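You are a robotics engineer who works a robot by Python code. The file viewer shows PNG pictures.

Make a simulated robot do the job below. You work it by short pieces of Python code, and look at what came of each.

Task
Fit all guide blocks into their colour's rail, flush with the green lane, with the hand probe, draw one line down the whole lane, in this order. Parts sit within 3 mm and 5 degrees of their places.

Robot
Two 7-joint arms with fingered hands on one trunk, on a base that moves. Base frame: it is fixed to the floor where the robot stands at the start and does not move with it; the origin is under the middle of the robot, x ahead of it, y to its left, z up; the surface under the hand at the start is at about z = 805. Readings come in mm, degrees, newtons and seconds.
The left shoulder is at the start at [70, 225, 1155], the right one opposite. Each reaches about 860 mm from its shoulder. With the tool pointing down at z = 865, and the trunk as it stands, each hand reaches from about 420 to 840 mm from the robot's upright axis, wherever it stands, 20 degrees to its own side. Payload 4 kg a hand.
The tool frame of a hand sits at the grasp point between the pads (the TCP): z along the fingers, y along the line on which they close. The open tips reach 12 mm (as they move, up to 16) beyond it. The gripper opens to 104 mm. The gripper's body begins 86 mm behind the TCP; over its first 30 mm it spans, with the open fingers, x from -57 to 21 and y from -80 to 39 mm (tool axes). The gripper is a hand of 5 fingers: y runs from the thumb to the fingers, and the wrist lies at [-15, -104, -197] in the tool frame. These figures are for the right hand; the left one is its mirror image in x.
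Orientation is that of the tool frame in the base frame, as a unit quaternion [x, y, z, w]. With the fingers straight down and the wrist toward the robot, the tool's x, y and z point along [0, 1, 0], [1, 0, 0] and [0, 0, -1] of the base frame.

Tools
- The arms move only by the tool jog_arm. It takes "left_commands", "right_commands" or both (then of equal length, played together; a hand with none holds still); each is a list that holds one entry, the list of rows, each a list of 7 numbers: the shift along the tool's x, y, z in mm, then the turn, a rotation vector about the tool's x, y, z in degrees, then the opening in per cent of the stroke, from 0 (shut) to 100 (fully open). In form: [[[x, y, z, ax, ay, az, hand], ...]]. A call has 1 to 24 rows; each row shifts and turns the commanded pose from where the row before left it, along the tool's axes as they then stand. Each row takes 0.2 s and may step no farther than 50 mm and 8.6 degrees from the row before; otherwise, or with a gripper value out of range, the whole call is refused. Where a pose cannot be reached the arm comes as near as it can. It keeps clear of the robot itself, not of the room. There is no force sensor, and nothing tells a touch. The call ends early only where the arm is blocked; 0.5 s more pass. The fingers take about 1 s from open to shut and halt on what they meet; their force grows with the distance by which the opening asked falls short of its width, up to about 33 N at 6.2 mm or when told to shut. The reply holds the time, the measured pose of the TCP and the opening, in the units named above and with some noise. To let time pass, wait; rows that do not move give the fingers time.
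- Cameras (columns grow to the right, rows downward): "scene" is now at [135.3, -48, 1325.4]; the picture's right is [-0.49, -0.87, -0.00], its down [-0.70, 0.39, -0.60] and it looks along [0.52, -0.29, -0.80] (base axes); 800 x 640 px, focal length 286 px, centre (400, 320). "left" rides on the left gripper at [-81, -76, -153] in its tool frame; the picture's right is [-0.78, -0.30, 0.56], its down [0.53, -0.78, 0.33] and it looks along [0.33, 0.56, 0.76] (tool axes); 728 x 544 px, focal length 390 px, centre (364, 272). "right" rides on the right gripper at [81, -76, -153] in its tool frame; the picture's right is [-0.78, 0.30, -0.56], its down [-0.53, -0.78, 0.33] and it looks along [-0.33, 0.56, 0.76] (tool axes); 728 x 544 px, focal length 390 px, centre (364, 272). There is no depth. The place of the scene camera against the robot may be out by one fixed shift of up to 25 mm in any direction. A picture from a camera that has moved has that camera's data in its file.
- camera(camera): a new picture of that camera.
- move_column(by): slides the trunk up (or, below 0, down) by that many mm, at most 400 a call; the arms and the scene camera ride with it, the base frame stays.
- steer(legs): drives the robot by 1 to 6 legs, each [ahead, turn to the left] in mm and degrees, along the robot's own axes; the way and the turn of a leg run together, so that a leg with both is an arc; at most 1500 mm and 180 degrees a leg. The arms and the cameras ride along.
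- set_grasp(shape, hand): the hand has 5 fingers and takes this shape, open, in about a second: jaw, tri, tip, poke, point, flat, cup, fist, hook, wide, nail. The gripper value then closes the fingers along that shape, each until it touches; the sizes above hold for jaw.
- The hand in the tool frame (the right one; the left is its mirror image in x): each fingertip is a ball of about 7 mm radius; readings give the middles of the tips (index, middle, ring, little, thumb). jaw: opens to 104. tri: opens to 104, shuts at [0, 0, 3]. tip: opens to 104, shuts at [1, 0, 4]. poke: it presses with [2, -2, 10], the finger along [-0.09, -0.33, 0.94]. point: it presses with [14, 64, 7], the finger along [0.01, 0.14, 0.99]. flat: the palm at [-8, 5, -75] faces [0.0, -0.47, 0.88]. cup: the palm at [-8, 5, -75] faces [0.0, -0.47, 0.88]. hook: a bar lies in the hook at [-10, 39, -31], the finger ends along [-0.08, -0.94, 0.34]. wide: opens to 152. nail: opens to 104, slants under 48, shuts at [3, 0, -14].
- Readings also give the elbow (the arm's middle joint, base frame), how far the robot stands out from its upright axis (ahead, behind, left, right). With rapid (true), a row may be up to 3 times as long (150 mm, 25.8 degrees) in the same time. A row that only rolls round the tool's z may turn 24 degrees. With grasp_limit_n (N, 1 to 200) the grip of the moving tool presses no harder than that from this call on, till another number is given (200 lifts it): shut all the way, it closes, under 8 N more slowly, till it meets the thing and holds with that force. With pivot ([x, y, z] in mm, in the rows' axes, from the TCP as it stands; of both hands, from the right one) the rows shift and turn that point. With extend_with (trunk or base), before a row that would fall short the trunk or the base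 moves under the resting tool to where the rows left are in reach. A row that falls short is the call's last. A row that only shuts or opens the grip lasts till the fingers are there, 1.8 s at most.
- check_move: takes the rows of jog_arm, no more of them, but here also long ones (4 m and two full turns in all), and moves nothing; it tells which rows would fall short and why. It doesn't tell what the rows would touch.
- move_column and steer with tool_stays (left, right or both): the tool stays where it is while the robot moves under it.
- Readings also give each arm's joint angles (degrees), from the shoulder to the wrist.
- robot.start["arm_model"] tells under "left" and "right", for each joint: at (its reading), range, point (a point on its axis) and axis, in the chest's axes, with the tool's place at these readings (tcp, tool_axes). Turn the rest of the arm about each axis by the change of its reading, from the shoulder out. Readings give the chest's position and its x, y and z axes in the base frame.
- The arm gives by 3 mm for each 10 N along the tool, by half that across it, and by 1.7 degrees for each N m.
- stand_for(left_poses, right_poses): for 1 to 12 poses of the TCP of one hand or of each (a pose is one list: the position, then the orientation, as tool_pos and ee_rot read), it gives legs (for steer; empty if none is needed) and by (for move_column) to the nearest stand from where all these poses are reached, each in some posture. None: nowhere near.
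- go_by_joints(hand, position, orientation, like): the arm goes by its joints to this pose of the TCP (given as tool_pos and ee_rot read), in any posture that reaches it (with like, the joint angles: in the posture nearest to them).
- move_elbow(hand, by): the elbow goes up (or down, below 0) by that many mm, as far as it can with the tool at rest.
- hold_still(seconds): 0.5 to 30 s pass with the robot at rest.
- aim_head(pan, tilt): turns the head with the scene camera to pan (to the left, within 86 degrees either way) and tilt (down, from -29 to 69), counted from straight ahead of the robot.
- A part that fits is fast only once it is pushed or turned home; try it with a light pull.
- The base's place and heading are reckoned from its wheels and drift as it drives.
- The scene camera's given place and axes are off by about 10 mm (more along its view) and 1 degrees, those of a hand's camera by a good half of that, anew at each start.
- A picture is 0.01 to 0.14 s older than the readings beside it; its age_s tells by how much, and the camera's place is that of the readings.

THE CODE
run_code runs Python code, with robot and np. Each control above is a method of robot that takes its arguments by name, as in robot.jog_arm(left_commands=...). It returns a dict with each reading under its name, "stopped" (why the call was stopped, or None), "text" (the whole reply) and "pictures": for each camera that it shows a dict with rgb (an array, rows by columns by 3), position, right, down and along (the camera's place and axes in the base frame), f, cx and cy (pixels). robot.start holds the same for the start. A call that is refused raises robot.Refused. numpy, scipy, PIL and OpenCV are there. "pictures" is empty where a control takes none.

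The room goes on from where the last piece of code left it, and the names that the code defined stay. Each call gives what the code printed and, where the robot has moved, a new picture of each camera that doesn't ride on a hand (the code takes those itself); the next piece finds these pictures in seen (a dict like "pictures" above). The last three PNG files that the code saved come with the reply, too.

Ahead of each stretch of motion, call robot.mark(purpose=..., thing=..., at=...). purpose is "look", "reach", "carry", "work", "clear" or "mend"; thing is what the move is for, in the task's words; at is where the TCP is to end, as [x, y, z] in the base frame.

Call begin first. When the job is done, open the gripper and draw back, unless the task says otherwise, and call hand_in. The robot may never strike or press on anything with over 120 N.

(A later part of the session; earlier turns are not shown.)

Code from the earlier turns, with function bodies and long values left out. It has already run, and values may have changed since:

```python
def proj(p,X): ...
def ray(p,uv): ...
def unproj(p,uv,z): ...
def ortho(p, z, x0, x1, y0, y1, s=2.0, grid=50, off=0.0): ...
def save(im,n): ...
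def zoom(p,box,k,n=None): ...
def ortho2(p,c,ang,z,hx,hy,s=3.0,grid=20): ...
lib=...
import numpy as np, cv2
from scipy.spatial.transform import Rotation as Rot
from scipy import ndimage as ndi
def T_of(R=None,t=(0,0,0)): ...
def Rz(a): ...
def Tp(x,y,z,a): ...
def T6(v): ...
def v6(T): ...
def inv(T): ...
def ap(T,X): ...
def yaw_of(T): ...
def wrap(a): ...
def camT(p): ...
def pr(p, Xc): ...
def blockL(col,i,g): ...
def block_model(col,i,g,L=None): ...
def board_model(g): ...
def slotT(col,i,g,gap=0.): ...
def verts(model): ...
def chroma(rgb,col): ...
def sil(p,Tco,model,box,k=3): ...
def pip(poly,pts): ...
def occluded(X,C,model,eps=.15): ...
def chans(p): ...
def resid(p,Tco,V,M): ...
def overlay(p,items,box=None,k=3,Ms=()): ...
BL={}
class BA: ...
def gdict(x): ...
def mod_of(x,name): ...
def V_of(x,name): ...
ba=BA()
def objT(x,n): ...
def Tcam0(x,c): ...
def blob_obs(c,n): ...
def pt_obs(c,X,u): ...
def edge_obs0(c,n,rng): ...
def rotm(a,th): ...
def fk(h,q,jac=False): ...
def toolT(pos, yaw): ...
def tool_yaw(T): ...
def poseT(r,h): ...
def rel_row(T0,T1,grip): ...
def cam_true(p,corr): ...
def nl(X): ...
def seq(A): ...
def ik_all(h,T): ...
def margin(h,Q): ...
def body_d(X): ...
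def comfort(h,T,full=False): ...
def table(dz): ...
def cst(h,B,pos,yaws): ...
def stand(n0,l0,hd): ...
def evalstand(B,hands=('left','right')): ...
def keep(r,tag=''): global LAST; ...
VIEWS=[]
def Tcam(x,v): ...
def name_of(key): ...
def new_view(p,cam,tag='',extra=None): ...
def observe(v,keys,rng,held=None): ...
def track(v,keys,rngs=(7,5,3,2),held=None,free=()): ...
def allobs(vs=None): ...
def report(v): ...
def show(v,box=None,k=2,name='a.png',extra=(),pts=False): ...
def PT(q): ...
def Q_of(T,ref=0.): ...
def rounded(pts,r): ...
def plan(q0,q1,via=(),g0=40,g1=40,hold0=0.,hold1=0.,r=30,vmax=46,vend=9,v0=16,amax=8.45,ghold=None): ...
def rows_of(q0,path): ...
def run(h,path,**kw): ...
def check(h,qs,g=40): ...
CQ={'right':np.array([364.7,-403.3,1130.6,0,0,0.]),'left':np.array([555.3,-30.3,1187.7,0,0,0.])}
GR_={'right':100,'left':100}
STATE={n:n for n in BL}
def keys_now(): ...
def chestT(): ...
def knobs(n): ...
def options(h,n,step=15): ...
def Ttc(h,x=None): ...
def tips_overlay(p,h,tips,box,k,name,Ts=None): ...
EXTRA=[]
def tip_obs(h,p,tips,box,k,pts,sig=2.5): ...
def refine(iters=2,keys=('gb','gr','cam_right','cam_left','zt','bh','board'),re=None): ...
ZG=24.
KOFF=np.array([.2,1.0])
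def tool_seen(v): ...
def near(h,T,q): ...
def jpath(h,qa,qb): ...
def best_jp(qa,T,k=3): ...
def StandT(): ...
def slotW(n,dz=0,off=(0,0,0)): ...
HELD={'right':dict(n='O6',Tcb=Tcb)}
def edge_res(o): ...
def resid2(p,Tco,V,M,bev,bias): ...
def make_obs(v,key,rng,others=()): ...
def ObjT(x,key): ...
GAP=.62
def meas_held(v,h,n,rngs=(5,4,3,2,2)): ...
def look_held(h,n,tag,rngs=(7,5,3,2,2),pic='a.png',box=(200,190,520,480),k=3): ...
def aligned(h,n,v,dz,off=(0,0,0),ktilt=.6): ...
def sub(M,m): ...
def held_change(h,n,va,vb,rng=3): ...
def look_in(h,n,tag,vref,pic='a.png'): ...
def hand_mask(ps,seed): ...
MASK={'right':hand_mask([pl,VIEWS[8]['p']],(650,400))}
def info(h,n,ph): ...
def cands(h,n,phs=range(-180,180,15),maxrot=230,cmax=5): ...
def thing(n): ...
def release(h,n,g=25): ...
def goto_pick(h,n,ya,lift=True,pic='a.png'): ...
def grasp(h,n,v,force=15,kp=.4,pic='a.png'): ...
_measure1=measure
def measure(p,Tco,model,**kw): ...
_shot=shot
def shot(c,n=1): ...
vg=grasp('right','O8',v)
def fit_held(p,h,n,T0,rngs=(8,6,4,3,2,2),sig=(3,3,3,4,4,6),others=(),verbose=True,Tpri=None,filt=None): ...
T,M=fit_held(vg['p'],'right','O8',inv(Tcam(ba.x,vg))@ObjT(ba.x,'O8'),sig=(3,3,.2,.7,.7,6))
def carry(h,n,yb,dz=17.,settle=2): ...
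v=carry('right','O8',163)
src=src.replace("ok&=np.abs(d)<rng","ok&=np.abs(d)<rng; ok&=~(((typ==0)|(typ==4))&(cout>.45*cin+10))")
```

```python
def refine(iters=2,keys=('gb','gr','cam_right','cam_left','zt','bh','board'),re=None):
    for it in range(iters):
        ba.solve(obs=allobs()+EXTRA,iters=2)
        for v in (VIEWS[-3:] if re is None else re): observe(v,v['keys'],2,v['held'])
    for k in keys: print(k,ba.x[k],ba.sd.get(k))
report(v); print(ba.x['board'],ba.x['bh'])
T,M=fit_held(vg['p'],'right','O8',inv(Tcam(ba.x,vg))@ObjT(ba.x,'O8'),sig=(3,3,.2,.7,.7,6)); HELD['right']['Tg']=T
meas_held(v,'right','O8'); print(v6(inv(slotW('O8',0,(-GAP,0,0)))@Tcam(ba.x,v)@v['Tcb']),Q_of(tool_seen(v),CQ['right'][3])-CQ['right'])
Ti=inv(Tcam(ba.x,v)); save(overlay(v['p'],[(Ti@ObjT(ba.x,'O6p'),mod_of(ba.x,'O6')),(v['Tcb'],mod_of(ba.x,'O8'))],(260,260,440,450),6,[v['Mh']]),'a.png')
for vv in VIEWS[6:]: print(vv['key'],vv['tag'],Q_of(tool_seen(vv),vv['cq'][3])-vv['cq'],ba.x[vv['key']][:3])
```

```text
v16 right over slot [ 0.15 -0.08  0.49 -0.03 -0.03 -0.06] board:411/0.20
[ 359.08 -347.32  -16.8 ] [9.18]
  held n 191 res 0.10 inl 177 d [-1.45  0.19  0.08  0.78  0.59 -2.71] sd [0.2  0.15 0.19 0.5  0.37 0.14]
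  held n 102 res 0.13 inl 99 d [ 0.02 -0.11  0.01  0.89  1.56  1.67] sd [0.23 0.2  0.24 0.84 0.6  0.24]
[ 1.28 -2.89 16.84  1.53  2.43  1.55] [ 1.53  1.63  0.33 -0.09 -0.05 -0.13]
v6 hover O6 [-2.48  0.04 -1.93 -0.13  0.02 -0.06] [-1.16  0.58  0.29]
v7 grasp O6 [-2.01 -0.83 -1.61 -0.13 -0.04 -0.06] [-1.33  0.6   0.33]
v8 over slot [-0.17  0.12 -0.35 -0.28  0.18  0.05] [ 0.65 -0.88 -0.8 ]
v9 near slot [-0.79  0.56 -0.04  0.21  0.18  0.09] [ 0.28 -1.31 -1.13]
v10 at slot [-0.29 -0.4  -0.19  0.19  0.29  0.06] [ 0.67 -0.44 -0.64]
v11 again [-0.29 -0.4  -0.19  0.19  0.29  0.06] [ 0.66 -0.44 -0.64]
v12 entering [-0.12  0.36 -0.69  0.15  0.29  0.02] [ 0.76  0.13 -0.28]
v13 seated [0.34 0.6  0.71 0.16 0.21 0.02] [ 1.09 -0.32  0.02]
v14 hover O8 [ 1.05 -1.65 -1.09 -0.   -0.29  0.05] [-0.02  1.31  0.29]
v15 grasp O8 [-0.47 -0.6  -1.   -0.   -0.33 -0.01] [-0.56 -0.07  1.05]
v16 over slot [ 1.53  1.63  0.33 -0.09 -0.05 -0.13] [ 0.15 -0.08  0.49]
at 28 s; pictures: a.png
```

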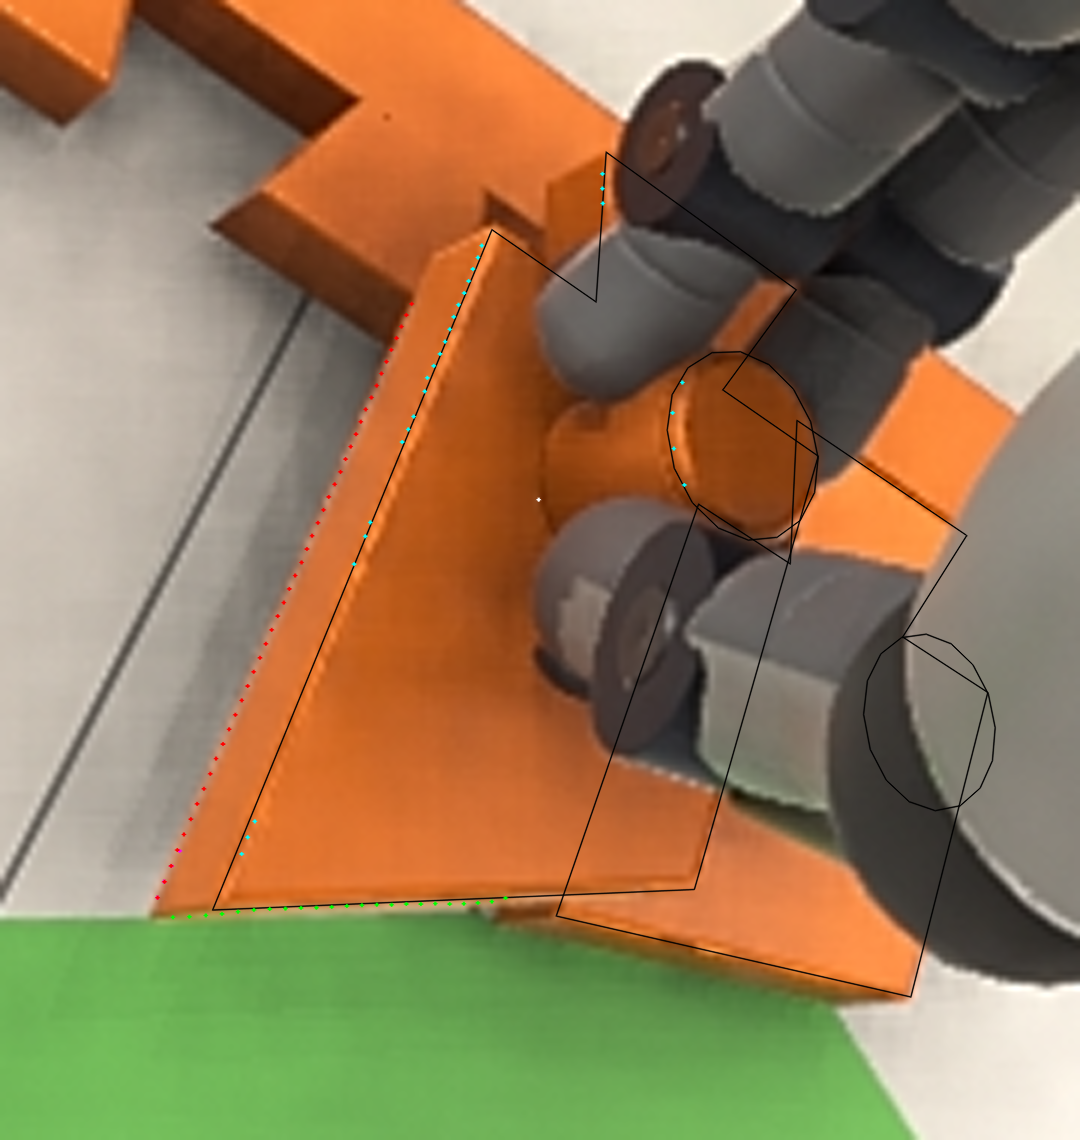

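```python
def vert_edges(p,T,mod,rng,others=()):
    m=mod[0]; P_=m['poly']; V=verts(mod); C=inv(T)[:3,3]; out=[]; ch=chans(p); mk=p.get('mask')
    for j in (0,1,2,3,5,6):
        a,b,c=P_[j-1],P_[j],P_[(j+1)%8]; n1=np.array([(b-a)[1],-(b-a)[0]]); n2=np.array([(c-b)[1],-(c-b)[0]]); n1/=np.linalg.norm(n1); n2/=np.linalg.norm(n2)
        d=C[:2]-b; f1,f2=n1@d,n2@d
        if max(f1,f2)<35 or 0<min(f1,f2)<35: continue
        u0,u1=pr(p,ap(T,V[j])),pr(p,ap(T,V[j+8])); Lp=np.linalg.norm(u1-u0)
        if Lp<7: continue
        tt=(u1-u0)/Lp; nn=np.array([tt[1],-tt[0]]); no=np.r_[(n1+n2)/np.linalg.norm(n1+n2),0]
        for t in (.35,.5,.65):
            X=V[j]*(1-t)+V[j+8]*t; Xe=(X+.4*no)[None]; uv=pr(p,ap(T,X))
            if not(8<uv[0]<719 and 8<uv[1]<535) or occluded(Xe,C,mod)[0] or (mk is not None and mk[int(uv[1]),int(uv[0])]): continue
            if any(occluded(ap(To,Xe),ap(To,C),mo)[0] for To,mo in others): continue
            s=np.arange(-rng-2,rng+2.01,.25); g2=0
            for im,w in((ch['l'],1.),(ch[m['col']],.5)):
                P1_=sum(cv2.remap(im,*[(uv[k]+s*nn[k]+e*tt[k]).astype(np.float32)[None] for k in(0,1)],cv2.INTER_LINEAR)[0] for e in(-.7,0,.7))/3
                g2=g2+(w*ndi.gaussian_filter1d(P1_,2.,order=1)*4)**2
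            g=np.sqrt(g2); gw=g*np.exp(-.5*(s/rng)**2)*(np.abs(s)<=rng); k=gw.argmax()
            for _ in range(3): k=int(np.clip(k+(g[k+1]>g[k])*1-(g[k-1]>g[k])*1,2,len(s)-3))
            if g[k]<6 or g[k]<max(g[k-1],g[k+1]) or abs(s[k])>=rng: continue
            dd=s[k]+.25*.5*(g[k-1]-g[k+1])/min(g[k-1]-2*g[k]+g[k+1],-1e-6)
            out.append((j,j+8,t,*(uv+nn*dd),*nn))
    if not out: return None
    o=np.array(out); k=len(o)
    return dict(i0=o[:,0].astype(int),i1=o[:,1].astype(int),t=o[:,2],uv=o[:,3:5],n=o[:,5:7],typ=np.full(k,5),ci=np.zeros(k,int),bev=np.zeros(k,int),bi=np.full(k,11))
def fit_held(p,h,n,T0,rngs=(8,6,4,3,2,2),sig=(3,3,3,4,4,6),others=(),verbose=True,Tpri=None,filt=None):
    g=gdict(ba.x); K=Tp(-g['k'],0,20,0); mod=mod_of(ba.x,n); V=verts(mod); b=BA(); bias=ba.x['bias_'+h]; bev=ba.x['bev']
    Tr=T0 if Tpri is None else Tpri
    b.add('d',v6(inv(Tr@K)@T0@K),np.array(sig,float),mu=np.zeros(6))
    Tf=lambda x:Tr@K@T6(x['d'])@inv(K)
    for it,rng in enumerate(rngs):
        T=Tf(b.x); oth=[(inv(To)@T,mo) for To,mo in others]; M=measure(p,T,mod,rng=rng,step=2.5,others=oth)
        Mv=vert_edges(p,T,mod,rng,oth) if rng<=3 else None
        if Mv: M={k:np.concatenate([M[k],Mv[k]]) for k in Mv}
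        if filt: M=sub(M,filt(M))
        gid=np.minimum(M['i0'],16)*6+M['typ']; u,first,gi=np.unique(gid,return_index=True,return_inverse=True)
        soft=(M['typ']==1)&((M['bev']==1)|(M['i0']>=16))
        se=np.where(soft,.7,np.array([.2,.18,.2,.3,.45,.3])[M['typ']])[first]
        b.add('e',np.zeros(len(u)),se*(1 if it>=len(rngs)-2 else .3))
        b.obs=[dict(deps=['d','e'],f=lambda x:resid2(p,Tf(x),V,M,bev,bias)+x['e'][gi],sig=.45,w=np.where(soft,.25,1.),c=rng/4)]; b.solve(iters=4)
    r=b.obs[0]['f'](b.x); M['e']={(int(a//6),int(a%6)):round(float(e),2) for a,e in zip(u,b.x['e'])}
    if verbose: print('  held n',len(r),'res %.2f'%(1.48*np.median(np.abs(r))),'inl',int((np.abs(r)<.6).sum()),'d',b.x['d'],'sd',b.sd['d'])
    return Tf(b.x),M
exec(lib[lib.index('def overlay('):].replace("(0,255,0)][ty]","(0,255,0),(0,0,255)][ty]"))
def meas_held(v,h,n,rngs=(5,4,3,2,2)):
    oth=[(inv(Tcam(ba.x,v))@ObjT(ba.x,k),mod_of(ba.x,name_of(k))) for k in keys_now() if k=='board' or (k.endswith('p') and k[0]==n[0] and abs(BL[k[:2]]['i']-BL[n]['i'])==1)]
    T,M=fit_held(v['p'],h,n,HELD[h]['Tcb'],rngs=rngs,sig=(2,2,.25,1,1,6),Tpri=HELD[h]['Tg']@Tp(0,0,-.1,0),others=oth)
    HELD[h]['Tcb']=T; v['Tcb']=T; v['Mh']=M; v['hn']=n; return T
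T,M=fit_held(vg['p'],'right','O8',inv(Tcam(ba.x,vg))@ObjT(ba.x,'O8'),sig=(3,3,.2,.4,.4,6)); HELD['right']['Tg']=T; print(M['e'])
meas_held(v,'right','O8'); print(v['Mh']['e']); print(v6(inv(slotW('O8',0,(-GAP,0,0)))@Tcam(ba.x,v)@v['Tcb']))
save(overlay(v['p'],[(v['Tcb'],mod_of(ba.x,'O8'))],(260,260,440,450),6,[v['Mh']]),'b.png')
def aligned(h,n,v,dz,off=(0,0,0),dead=1.0):
    Tt=tool_seen(v); Tb=Tcam(ba.x,v)@v['Tcb']; S=slotW(n,dz,(-GAP+off[0],off[1],off[2])); e=v6(inv(S)@Tb)
    keepT=np.clip(e[3:5],-dead,dead); Pv=Tp(5,0,0,0)
    Tn=S@Pv@T6([0,0,0,keepT[0],keepT[1],0])@inv(Pv)@inv(Tb)@Tt
    return Q_of(PT(CQ[h])@inv(Tt)@Tn,CQ[h][3])
q1=aligned('right','O8',v,13.2); print(q1-CQ['right'])
r=run('right',[(q1+[0,0,1,0,0,0],0),(q1,0),(q1,0),(q1,0)])
v=look_held('right','O8','at slot',box=(260,260,440,450),k=6)
```

```text
held n 197 res 0.11 inl 181 d [-1.49  0.27  0.05  0.35  0.36 -2.64] sd [0.18 0.13 0.19 0.35 0.3  0.12]
{(0, 1): -0.35, (0, 5): 0.03, (2, 0): -0.02, (6, 5): 0.08, (7, 0): 0.14, (8, 0): 0.07, (8, 2): 0.04, (9, 4): 0.43, (14, 0): 0.0, (14, 2): 0.02, (16, 1): -0.47, (16, 3): 0.1}
  held n 107 res 0.15 inl 102 d [0.14 0.03 0.05 0.45 1.33 1.76] sd [0.22 0.19 0.24 0.76 0.53 0.2 ]
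{(0, 1): -0.2, (0, 5): -0.32, (6, 1): 0.05, (6, 5): 0.15, (8, 0): 0.08, (8, 2): -0.11, (9, 4): 0.27, (16, 1): -0.39, (16, 3): -0.06}
[ 1.54 -2.93 17.02  0.67  1.96  1.72]
[ 0.86 -3.85 -4.   -1.73 -0.95 -0.05]
right rows 4 t 28.4 cmd [ 268.08 -448.07  848.36  164.21   -0.95   -0.05] err(tool) [ 0.35 -0.75  0.15 -0.22 -0.12  0.06] gap 8.3 q [4, 78, -26, 104, 94, -104, -145] chest z 1216.5
  held n 114 res 0.12 inl 108 d [0.26 0.01 0.06 0.59 1.76 1.59] sd [0.21 0.19 0.24 0.76 0.42 0.15]
v17 right at slot [ 0.36 -0.48 -0.22 -0.06  0.01 -0.03] board:354/0.20
  BLOCK off its place [ 0.26  1.58 12.46  0.87  1.19 -0.15] tool seen - cmd [ 0.89  0.2  -0.47 -0.07 -0.3  -0.07]
at 28 s; pictures: scene, b.png, a.png
```

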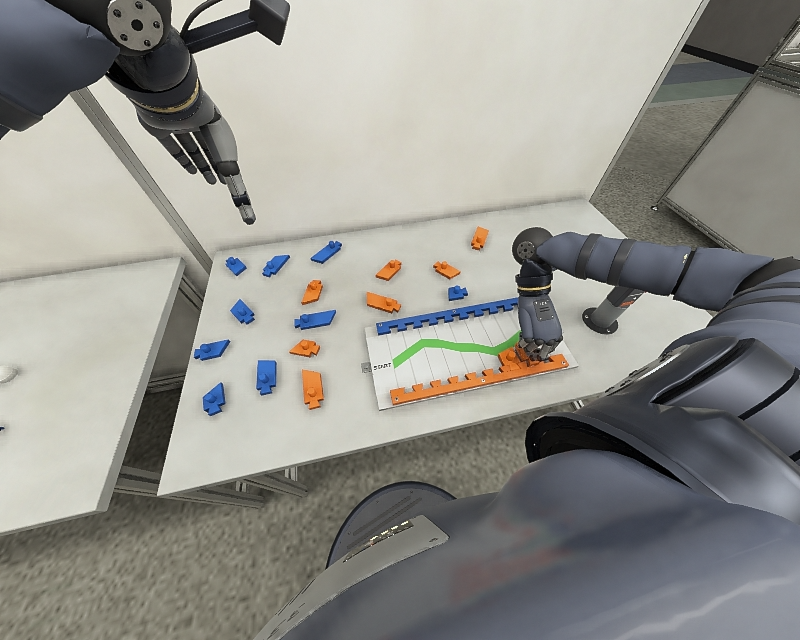

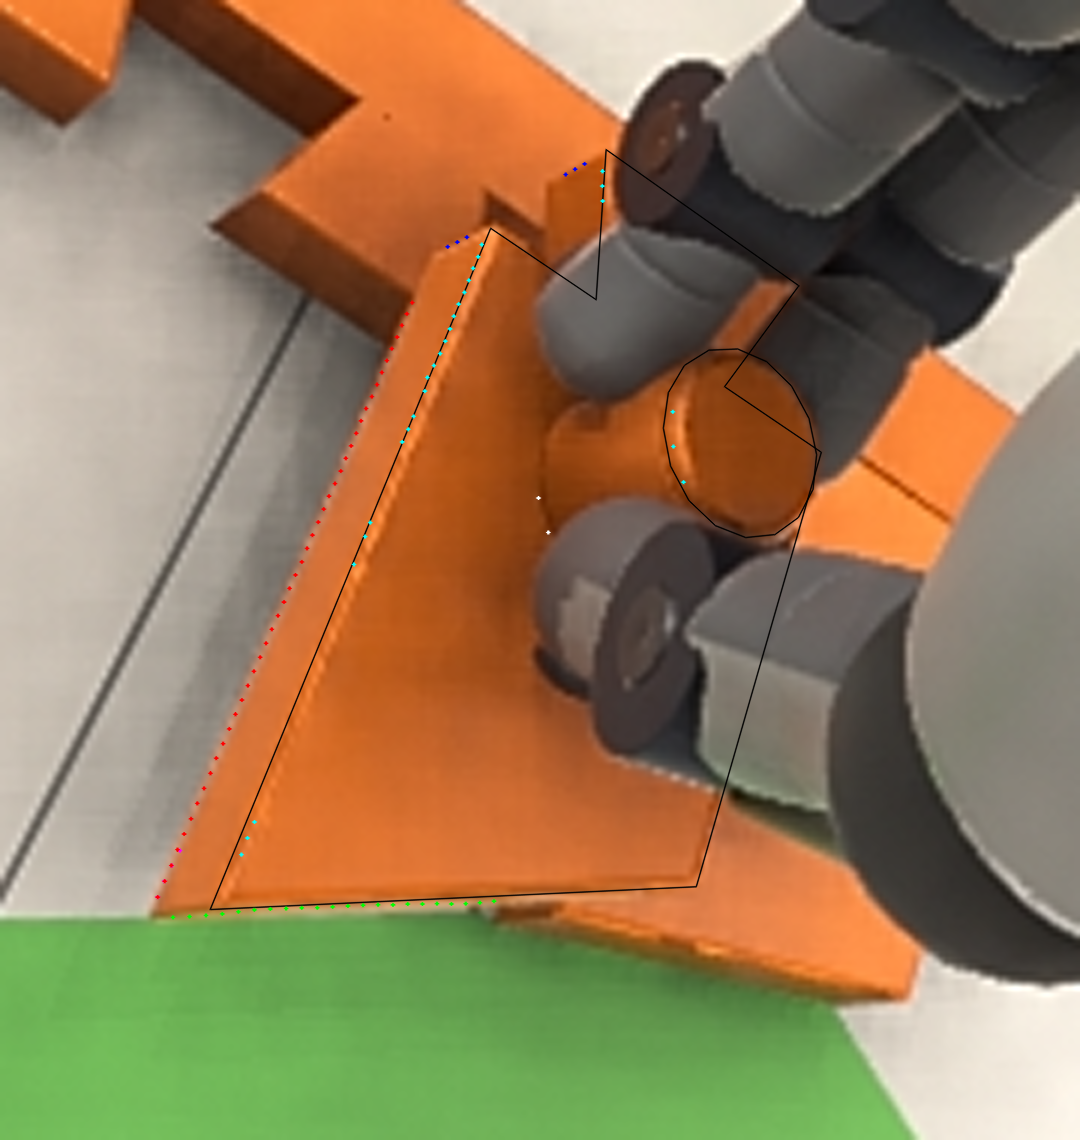

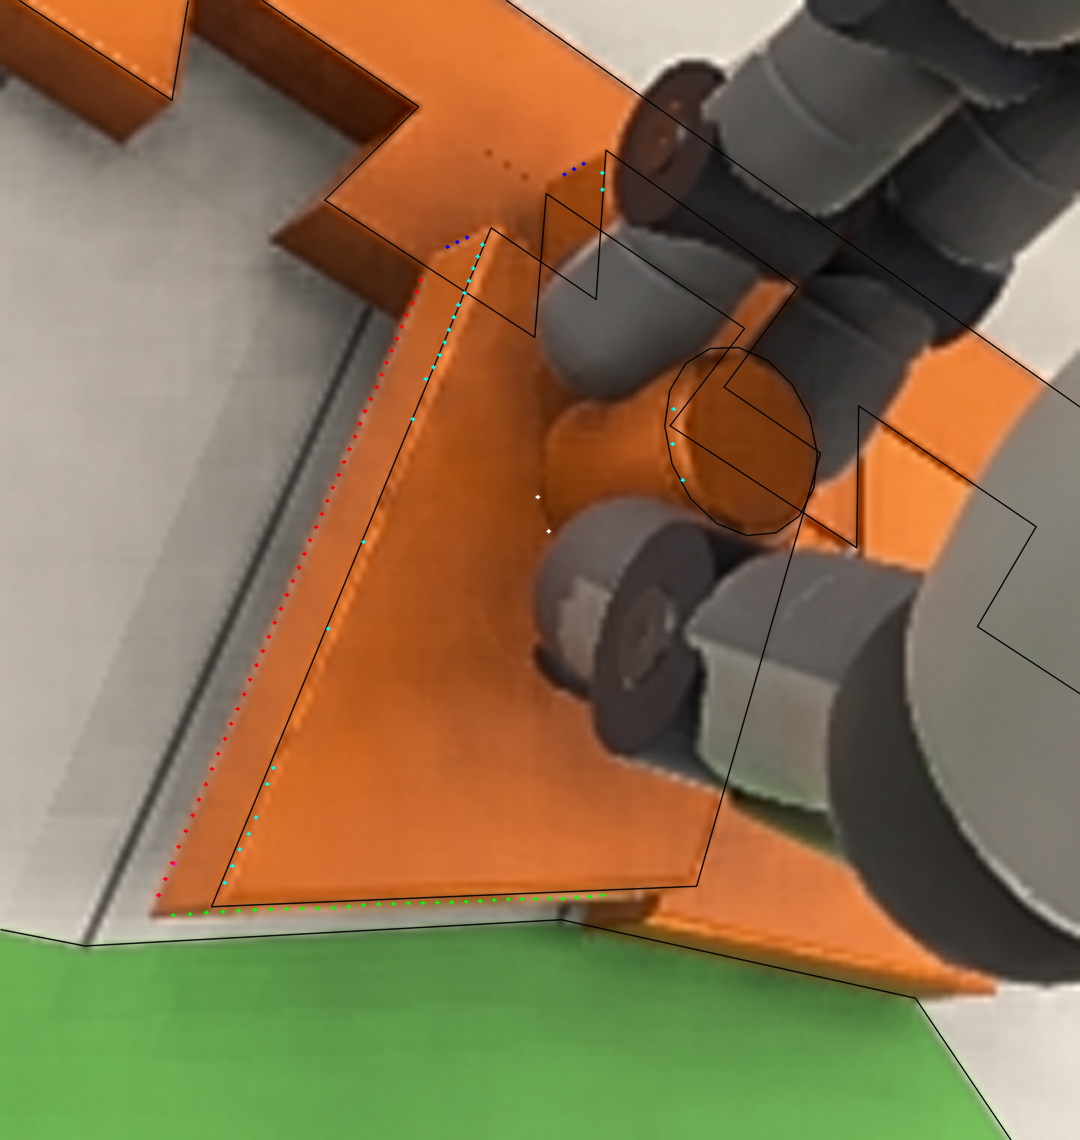

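```python
def jac(h,q):
    T,J,_=fk(h,np.array(q),True); J=J.copy(); J[3:]*=180/np.pi/200; return J   # mm/deg, deg/deg in chest axes
def err6(vv):
    Ts=inv(StandT())@tool_seen(vv); Tc=PT(vv['cq']); return np.r_[Ts[:3,3]-Tc[:3,3],np.degrees(Rot.from_matrix(Ts[:3,:3]@Tc[:3,:3].T).as_rotvec())]
prev=None
for vv in VIEWS[8:]:
    q=np.array(vv['read']['right_joint angles']); e=err6(vv)
    if prev is not None and np.abs(q-prev[0]).max()<15 and vv['tag']!='again':
        J=jac('right',q); Ji=np.linalg.pinv(J); Ta_,Tb_=PT(prev[2]['cq']),PT(vv['cq'])
        dc=np.r_[Tb_[:3,3]-Ta_[:3,3],np.degrees(Rot.from_matrix(Tb_[:3,:3]@Ta_[:3,:3].T).as_rotvec())]
        print(vv['key'],'dcmd',dc,'derr',e-prev[1]); print('    dq read',q-prev[0],'\n    dq cmd ',Ji@dc,'\n    dq err ',Ji@(e-prev[1]),' null',np.linalg.svd(J)[2][-1],'chest',np.array(vv['read']['chest position'])-prev[2]['read']['chest position'])
    prev=(q,e,vv)
```

```text
v9 dcmd [  1.33  -0.06 -28.44   0.    -0.01  -2.48] derr [-0.61  0.43  0.31  0.04 -0.01  0.48]
    dq read [ 1.1 -2.5 -4.8 -2.6 -5.2  3.1  0. ] 
    dq cmd  [ 1.6  -2.82 -4.64 -2.88 -5.49  2.79  0.3 ] 
    dq err  [-0.28  0.14  0.16 -0.    0.55  0.21 -0.49]  null [-0.45  0.51 -0.1   0.   -0.03  0.48  0.54] chest [-0.2  0.   0. ]
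v10 dcmd [ 0.53 -0.56 -2.54  0.03 -0.09 -0.5 ] derr [ 0.5  -0.96 -0.15 -0.02  0.12 -0.02]
    dq read [ 0.4 -0.2 -0.4 -0.5 -0.6  0.1  0.2] 
    dq cmd  [ 0.25 -0.36 -0.39 -0.31 -0.63  0.26  0.2 ] 
    dq err  [ 0.13  0.2   0.02 -0.18  0.06 -0.14  0.05]  null [-0.45  0.51 -0.11  0.   -0.03  0.48  0.55] chest [0. 0. 0.]
v12 dcmd [-0.52  0.96 -2.97 -0.    0.    0.06] derr [ 0.17  0.76 -0.5  -0.04  0.01 -0.04]
    dq read [ 0.1 -0.4 -0.7 -0.2 -0.7  0.4 -0.1] 
    dq cmd  [-0.03 -0.29 -0.47 -0.21 -0.38  0.43 -0.24] 
    dq err  [ 0.09 -0.09 -0.22  0.06 -0.32 -0.03  0.12]  null [-0.44  0.51 -0.12  0.   -0.04  0.47  0.56] chest [ 0.1 -0.1  0. ]
v13 dcmd [ 0.09 -0.39 -9.7   0.    0.    0.  ] derr [ 0.46  0.23  1.4  -0.01 -0.08  0.01]
    dq read [ 0.2 -0.4 -1.2 -1.1 -0.8  1.2 -0.7] 
    dq cmd  [ 0.23 -0.54 -1.25 -1.3  -0.82  1.35 -0.78] 
    dq err  [ 0.03  0.06  0.12  0.18  0.06 -0.14  0.11]  null [-0.42  0.52 -0.13  0.   -0.05  0.46  0.57] chest [-0.2  0.1  0.1]
v15 dcmd [ -2.     0.45 -39.76   0.     0.     0.  ] derr [-1.52  1.05  0.09 -0.04 -0.07  0.  ]
    dq read [-1.8 -2.7 -0.1 -3.3 -0.3  3.3 -3.8] 
    dq cmd  [-0.66 -2.93 -0.56 -4.5  -0.18  3.17 -4.51] 
    dq err  [-0.7   0.17  0.26  0.76  0.09  0.2   0.35]  null [-0.06 -0.35  0.65 -0.   -0.56 -0.37 -0.08] chest [-0.4  0.   0. ]
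v17 dcmd [ 0.86 -3.85 -4.    0.29  0.91 -1.73] derr [-0.65 -1.43 -0.8   0.01  0.25  0.02]
    dq read [ 0.4 -0.9 -0.2 -2.6  0.3 -0.8 -0.4] 
    dq cmd  [ 0.43 -0.96 -0.17 -2.25  0.31 -0.73 -0.06] 
    dq err  [ 0.02 -0.09 -0.1  -0.35 -0.08 -0.2  -0.28]  null [-0.54 -0.23  0.74 -0.   -0.19 -0.27  0.02] chest [-0.1  0.1  0. ]
at 28 s; pictures: none, as the robot has not moved
```

```python
q1=aligned('right','O8',v,12.3,dead=2); d=q1-CQ['right']; d[:2]*=.5; d[3:]=0; q1=CQ['right']+d; print(d)
r=run('right',[(q1,0)])
e0=err6(v); v=look_held('right','O8','at slot',pic=None); print('derr',err6(v)-e0)
```

```text
[ 0.36  0.74 -0.06  0.    0.    0.  ]
right rows 1 t 28.9 cmd [ 268.44 -447.33  848.3   164.21   -0.95   -0.05] err(tool) [-0.97 -1.15  0.38 -0.22 -0.12  0.06] gap 8.3 q [4, 78, -26, 104, 94, -104, -145] chest z 1216.5
  held n 116 res 0.11 inl 110 d [0.2  0.02 0.06 0.59 1.57 1.65] sd [0.21 0.19 0.24 0.75 0.41 0.15]
v18 right at slot [ 0.85  0.28 -0.15 -0.08  0.04  0.02] board:343/0.17
  BLOCK off its place [-0.17  0.94 12.11  0.89  1.14 -0.09] tool seen - cmd [ 1.08 -0.01 -0.77 -0.07 -0.16 -0.06]
derr [ 0.19 -0.21 -0.3  -0.05 -0.14  0.01]
at 29 s; pictures: scene
```

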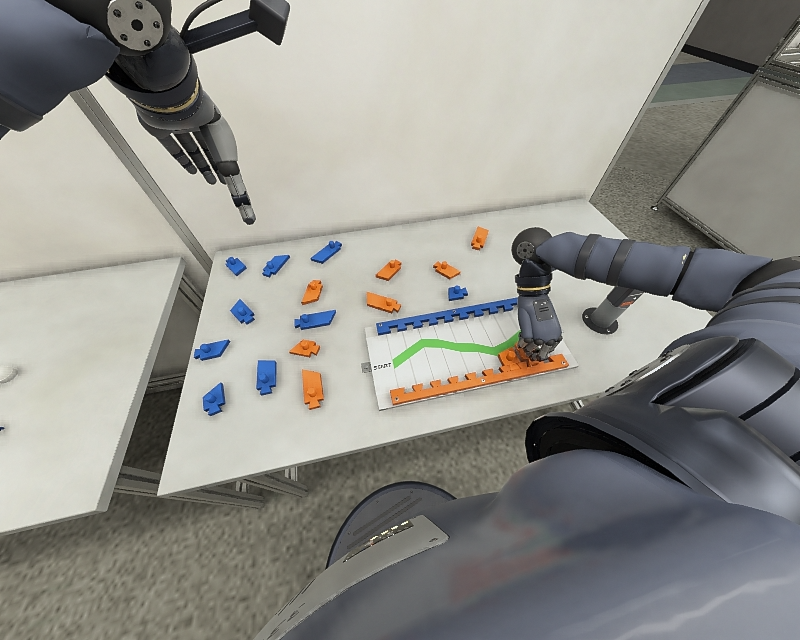

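```python
def held_change(h,n,va,vb,rng=3):
    """change of the block in the hand between two views; lower edges near the rail are left out"""
    T0=va['Tcb']; out=[]; K=Tp(-gdict(ba.x)['k'],0,20,0); nb=[k for k in keys_now() if k.endswith('p') and k[0]==n[0] and abs(BL[k[:2]]['i']-BL[n]['i'])==1]
    bad=set([11,12,13,14,15])
    for k in nb: bad.add(8 if (BL[k[:2]]['i']<BL[n]['i'])==(n[0]=='B') else 10)
    f=lambda M:np.array([(i not in bad) for i in M['i0']],bool)&(M['typ']!=5)
    for vv in (va,vb):
        T,M=fit_held(vv['p'],h,n,T0,rngs=(rng+2,rng,2,2),sig=(.7,.7,.7,2,2,2),filt=f,verbose=False); out.append(v6(inv(T0@K)@T@K))
    d=out[1]-out[0]; return d,T0@K@T6(d)@inv(K)
def diffpic(va,vb,name='b.png',box=(260,250,450,450),k=5):
    a=va['p']['rgb'].astype(float)[...,0]; b_=vb['p']['rgb'].astype(float)[...,0]
    a=va['p']['rgb'].astype(float).mean(2); b_=vb['p']['rgb'].astype(float).mean(2)
    return zoom(np.clip(np.stack([a,b_,b_],2)*1.4,0,255).astype(np.uint8),box,k,name)
def look_in(h,n,tag,vref,pic='a.png',box=None):
    v=new_view(shot(h,2),h,tag,dict(cq=CQ[h].copy())); mod=mod_of(ba.x,n)
    track(v,keys_now(),(7,5,3,2,2),held=(Tcam(ba.x,v)@HELD[h]['Tcb'],mod))
    d,T=held_change(h,n,vref,v); v['Tcb']=T; HELD[h]['Tcb']=T; v['d']=d
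    v['e']=e=inv(slotW(n,0,(-GAP,0,0)))@Tcam(ba.x,v)@T
    print(' ',v['key'],'in-hand change',d,'\n  BLOCK off its place',v6(e),'tool err',err6(v)[:3])
    box=box or ((250,250,460,460) if h=='right' else (268,250,478,460))
    if pic: save(np.concatenate([zoom(v['p'],box,3.5),diffpic(vref,v,None,box,3.5)],1),pic)
    return v
vref=v
q1=aligned('right','O8',v,12.1,off=(0,.1,0),dead=2); q1[4:]=CQ['right'][4:]; q2=q1-[0,0,3.3,0,0,0]; print(q1-CQ['right'])
r=run('right',[(q1,0),(q2,0)]); print([r['right_fingertips'][k] for k in (0,1,4)])
v=look_in('right','O8','entering',vref)
```

```text
[0.09 0.88 0.08 0.09 0.   0.  ]
right rows 2 t 29.7 cmd [ 268.53 -446.45  845.08  164.3    -0.95   -0.05] err(tool) [-0.3  -0.53  1.17 -0.22 -0.12  0.15] gap 8.3 q [4, 77, -26, 104, 94, -104, -145] chest z 1216.5
[[8.8, 8.2, 3.3], [-8.9, 9.3, 3.7], [-0.4, -13.2, 2.9]]
  v19 in-hand change [ 0.05  0.01 -0.02 -0.09 -0.13  0.06] 
  BLOCK off its place [ 0.39 -0.13  8.5   0.79  1.01 -0.04] tool err [ 0.85  0.27 -1.18]
at 30 s; pictures: scene, a.png
```

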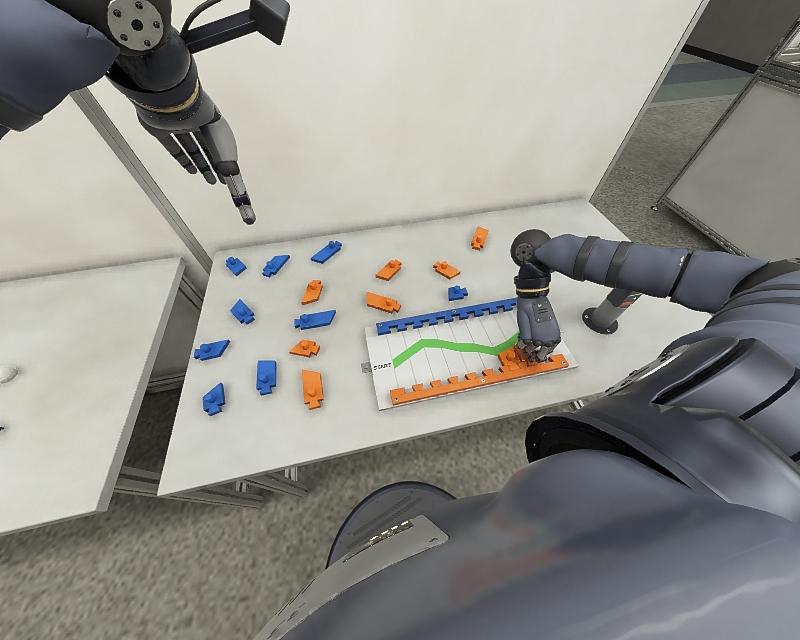

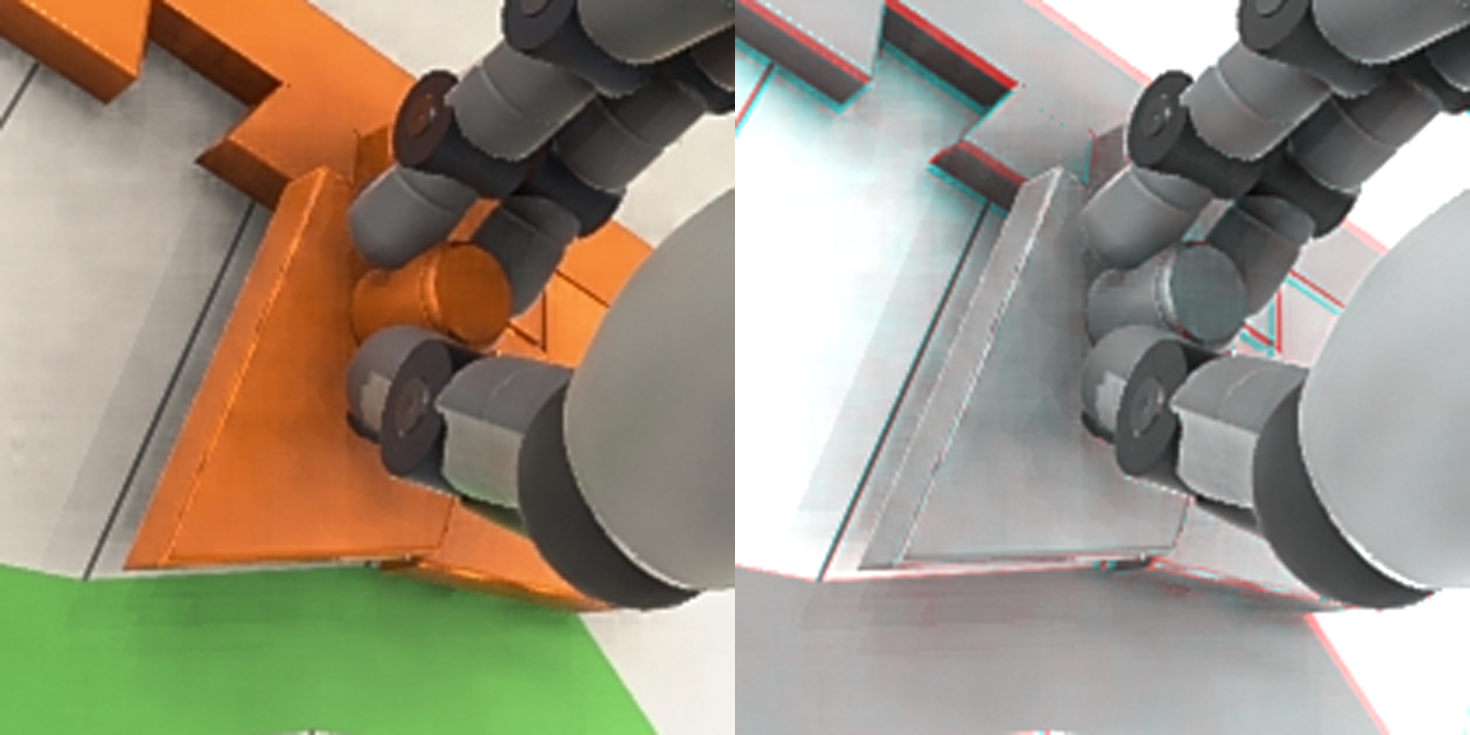

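```python
def seat(h,n,v,vref,over=.6):
    e=v6(v['e']); dw=(inv(StandT())@slotW(n))[:3,:3]@np.r_[-.6*e[:2],0]; q0=CQ[h]; dz=e[2]+over
    q1=q0+np.r_[dw[:2],-.6*dz,0,0,0]; q2=q0+np.r_[dw[:2],-dz,0,0,0]
    robot.mark(purpose='work',thing=thing(n),at=[float(a) for a in q2[:3]])
    r=run(h,[(q1,0),(q2,0)]); print('  tips',[r[h+'_fingertips'][k] for k in (0,1,4)])
    return look_in(h,n,'seated',vref)
v=seat('right','O8',v,vref)
print(cands('right','O5',range(0,91,15)))
```

```text
right rows 2 t 30.6 cmd [ 268.73 -446.59  835.98  164.3    -0.95   -0.05] err(tool) [-1.71 -0.22 -0.02 -0.22 -0.12  0.15] gap 8.4 q [4, 76, -26, 103, 93, -104, -145] chest z 1216.5
  tips [[8.8, 8.2, 3.3], [-8.9, 9.3, 3.7], [-0.4, -13.2, 2.9]]
  v20 in-hand change [-0.41 -0.34  0.01 -1.3  -1.08  0.19] 
  BLOCK off its place [ 0.59 -1.08  0.2  -0.45  0.1   0.06] tool err [ 0.37  0.69 -0.65]
[(0, -65, 163, 458, 0.1, 0.28), (15, -50, 178, 443, 0.3, 0.25), (30, -35, -167, 331, 0.3, 0.28), (30, -35, 193, 428, 0.3, 0.28), (45, -20, -152, 316, 0.4, 0.24), (60, -5, -137, 301, 0.3, 0.25), (75, 10, -122, 286, 0.1, 0.24), (90, 25, -107, 271, 0.2, 0.29)]
at 31 s; pictures: scene, a.png
```

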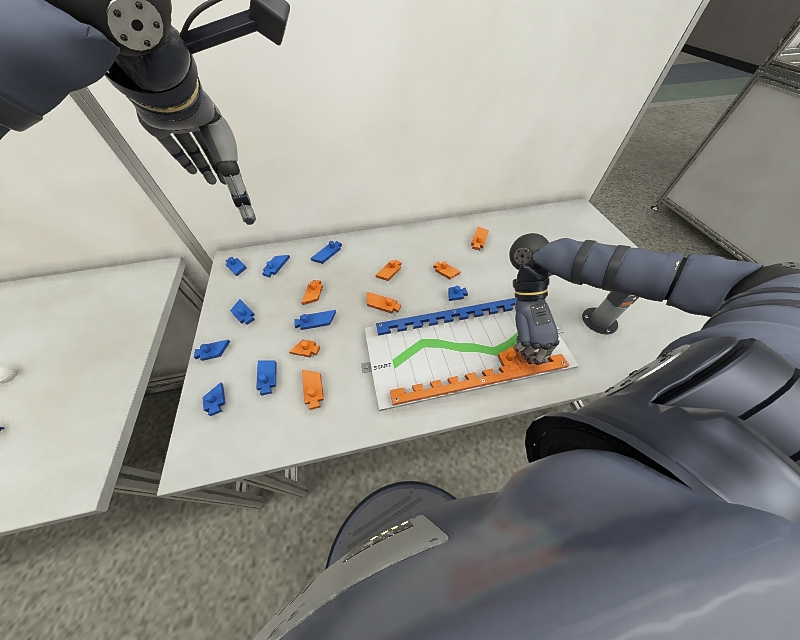

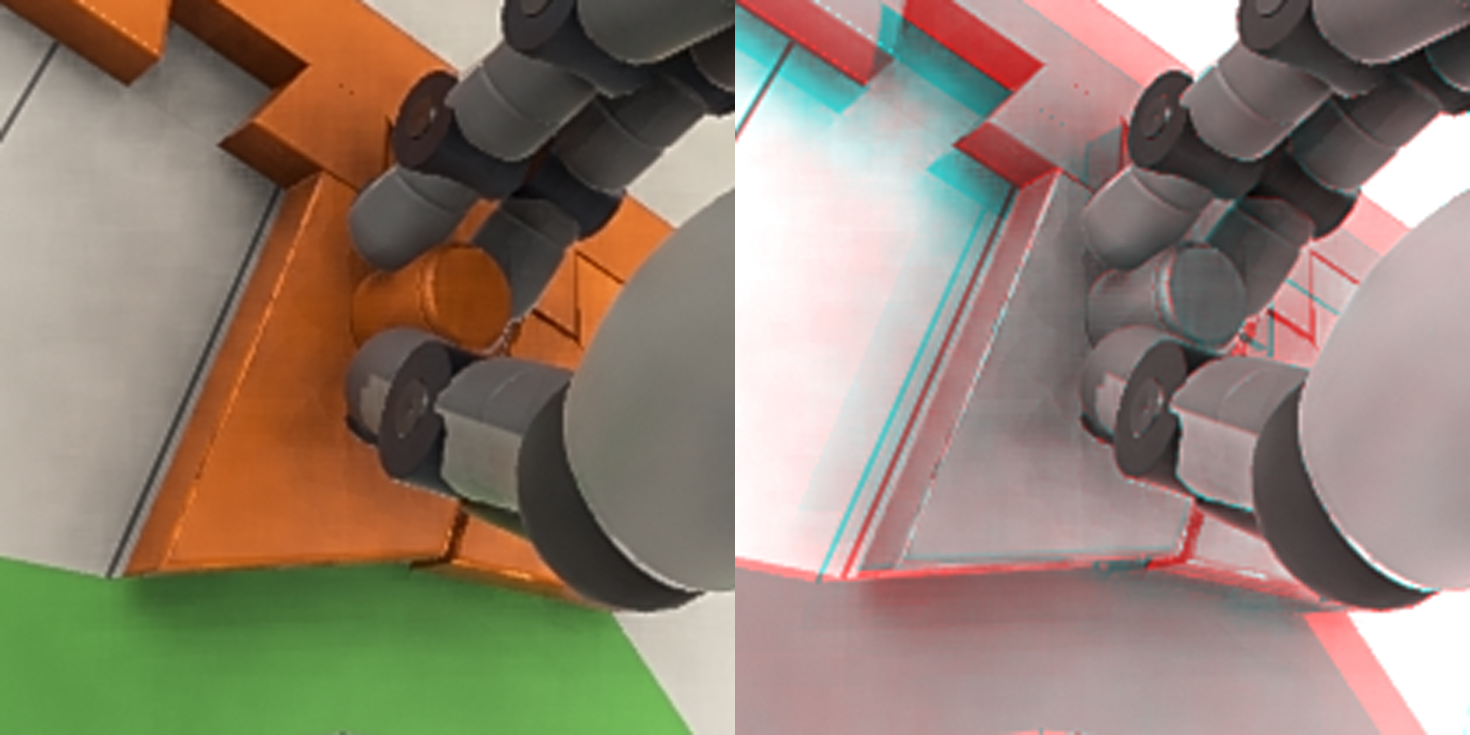

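```python
release('right','O8')
v=goto_pick('right','O5',-20,pic='b.png')
ba.solve(obs=allobs()+EXTRA,iters=2)
Ta,_=knobs('O5'); print('knob vs hover',Ta[:2,3]-CQ['right'][:2])
```

```text
right rows 1 t 32.1 cmd [ 268.73 -446.59  835.98  164.3    -0.95   -0.05] err(tool) [-1.67  0.28  0.49 -0.22 -0.12  0.15] gap 27.0 q [4, 76, -27, 103, 93, -104, -145] chest z 1216.5
right rows 23 t 37.3 cmd [ 682.53 -321.37  866.02  -20.      0.      0.  ] err(tool) [ 0.49 -0.32  1.02  0.03  0.16  0.04] gap 39.6 q [44, 30, -33, 74, 21, -72, 40] chest z 1215.6
v21 right hover O5 [-0.03  0.1   0.65 -0.04 -0.01  0.03] O5:134/0.18 O7:98/0.24 B3:205/0.21
  tool seen - cmd [-1.06  0.84 -1.35 -0.12  0.01  0.12]
knob vs hover [0.07 0.01]
at 37 s; pictures: scene, b.png
```

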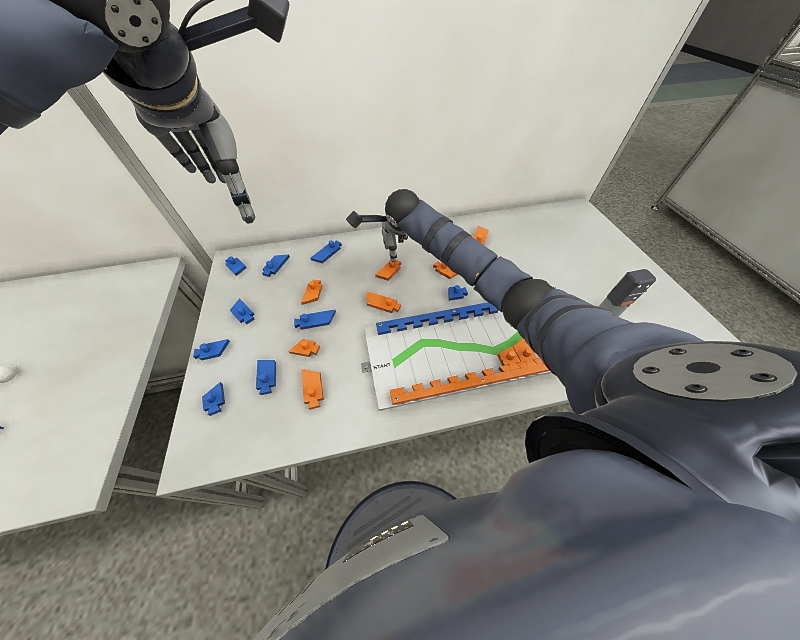

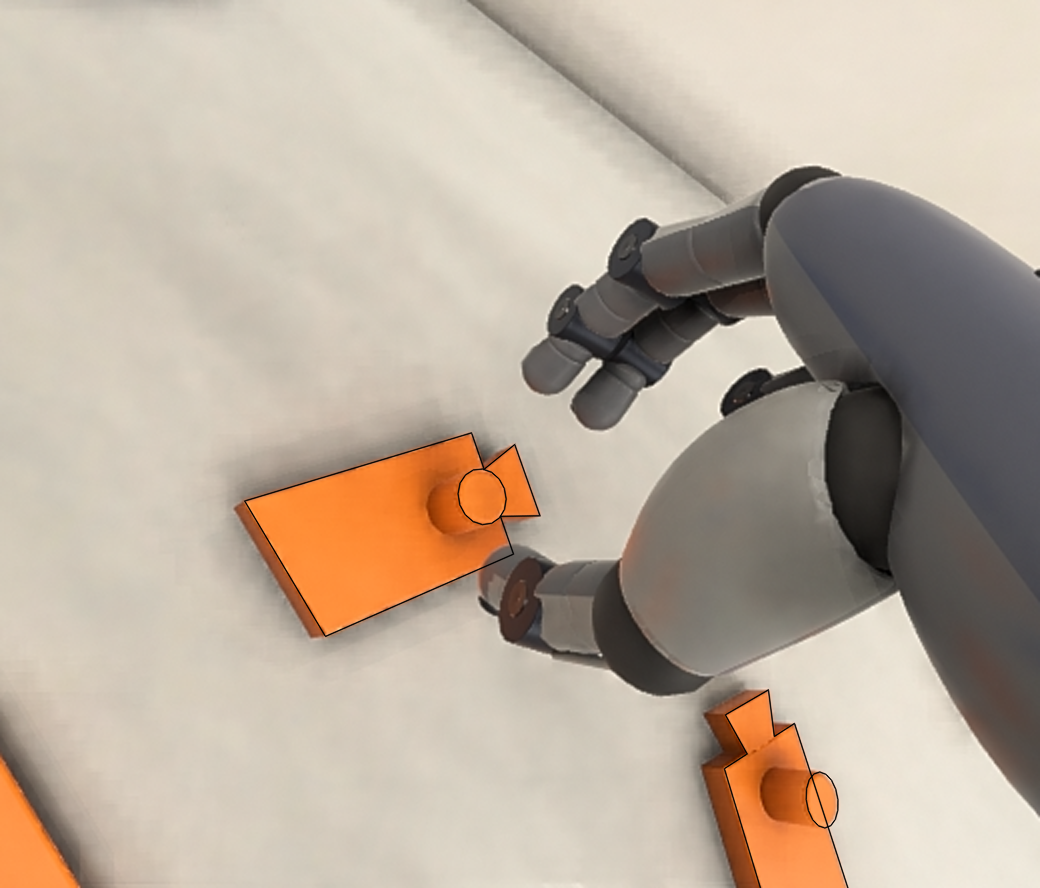

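```python
KOFF=np.array([.4,.2])
def grasp(h,n,v,force=15,kp=.4,pic=None):
    Si=inv(StandT()); Tk=Si@ObjT(ba.x,n)@Tp(-gdict(ba.x)['k'],0,0,0); err=(Si@tool_seen(v))[:3,3]-CQ[h][:3]
    q0=CQ[h]; q1=q0.copy(); q1[:3]=Tk[:3,3]+[0,0,ZG]-PT(q0)[:3,:3]@[KOFF[0]*(1 if h=='right' else -1),KOFF[1],0]-kp*err
    path=plan(q0,q1,via=[np.r_[q1[:2],(q0[2]*.6+q1[2]*.4)]],g0=GR_[h],g1=30,r=10,vend=5)+[(q1,0)]
    robot.mark(purpose='reach',thing=thing(n),at=[float(a) for a in q1[:3]])
    r=run(h,path,grasp_limit_n=force); print('  tips',[r[h+'_fingertips'][k] for k in (0,1,4)])
    STATE[n]=None
    vg=new_view(shot(h,2),h,'grasp '+n,dict(cq=CQ[h].copy(),mask=MASK[h])); track(vg,keys_now(),(7,5,3,2)); report(vg)
    T0=inv(Tcam(ba.x,vg))@ObjT(ba.x,n); sz=float(np.hypot(.15,min(.6,np.linalg.norm(ba.sd[vg['key']][:3])/1.7))) if vg['obs'] else .6
    T,M=fit_held(vg['p'],h,n,T0,sig=(3,3,sz,.4,.4,6))
    HELD[h]=dict(n=n,Tcb=T,Tg=T); vg['Tcb']=T; kf=(Ttc(h)@T@Tp(-gdict(ba.x)['k'],0,0,0))[:3,3]
    print('  knob foot in tool',kf,'sz %.2f'%sz,'tool err',err6(vg)[:3])
    if pic: save(overlay(vg['p'],[(T,mod_of(ba.x,n))],(200,190,520,480),3,[M]),pic)
    assert 4<r[h+'_finger_gap']<13 and np.abs(kf-[0,0,24]).max()<3.5 and len(M['t'])>40,'odd grasp'
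    return vg
vg=grasp('right','O5',v,pic='b.png')
v=carry('right','O5',-152,dz=16,settle=3)
```

```text
right rows 4 t 39.5 cmd [ 682.67 -322.08  826.39  -20.      0.      0.  ] err(tool) [ 0.01 -0.19  0.49  0.    0.   -0.05] gap 7.5 q [42, 29, -33, 70, 19, -66, 40] chest z 1216.6
  tips [[8.8, 10.1, 3.6], [-8.9, 9.1, 2.4], [-0.7, -12.7, 3.0]]
v22 right grasp O5 [ 0.46 -0.48  0.15 -0.01 -0.04  0.03] O7:99/0.25 B3:140/0.18
  held n 187 res 0.11 inl 181 d [-0.29 -0.22  0.08  0.05 -0.    1.08] sd [0.11 0.09 0.22 0.3  0.28 0.09]
  knob foot in tool [ 0.6   0.85 22.74] sz 0.29 tool err [-1.41  0.61 -1.77]
right rows 22 t 44.8 cmd [ 257.83 -482.98  849.71 -152.78    0.      0.  ] err(tool) [-1.97  0.82  0.61  0.04 -0.16 -0.52] gap 6.9 q [20, -10, 50, 116, -66, -115, 73] chest z 1216.5
  tips [[9.6, 9.9, 4.0], [-9.1, 7.6, 2.8], [-0.2, -11.3, 3.3]]
  held n 134 res 0.18 inl 114 d [-0.38  0.79  0.09 -0.84  1.38  1.51] sd [0.11 0.11 0.23 0.48 0.68 0.13]
v23 right over slot [-0.41  1.8   1.08 -0.04  0.25 -0.08] board:234/0.39 O6p:65/0.36 O8p:44/0.20
  BLOCK off its place [ 0.38 -1.57 13.29 -1.18  1.03  1.78] tool seen - cmd [-0.37  2.62 -2.41  0.28 -0.04 -0.47]
at 45 s; pictures: scene, b.png, a.png
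```

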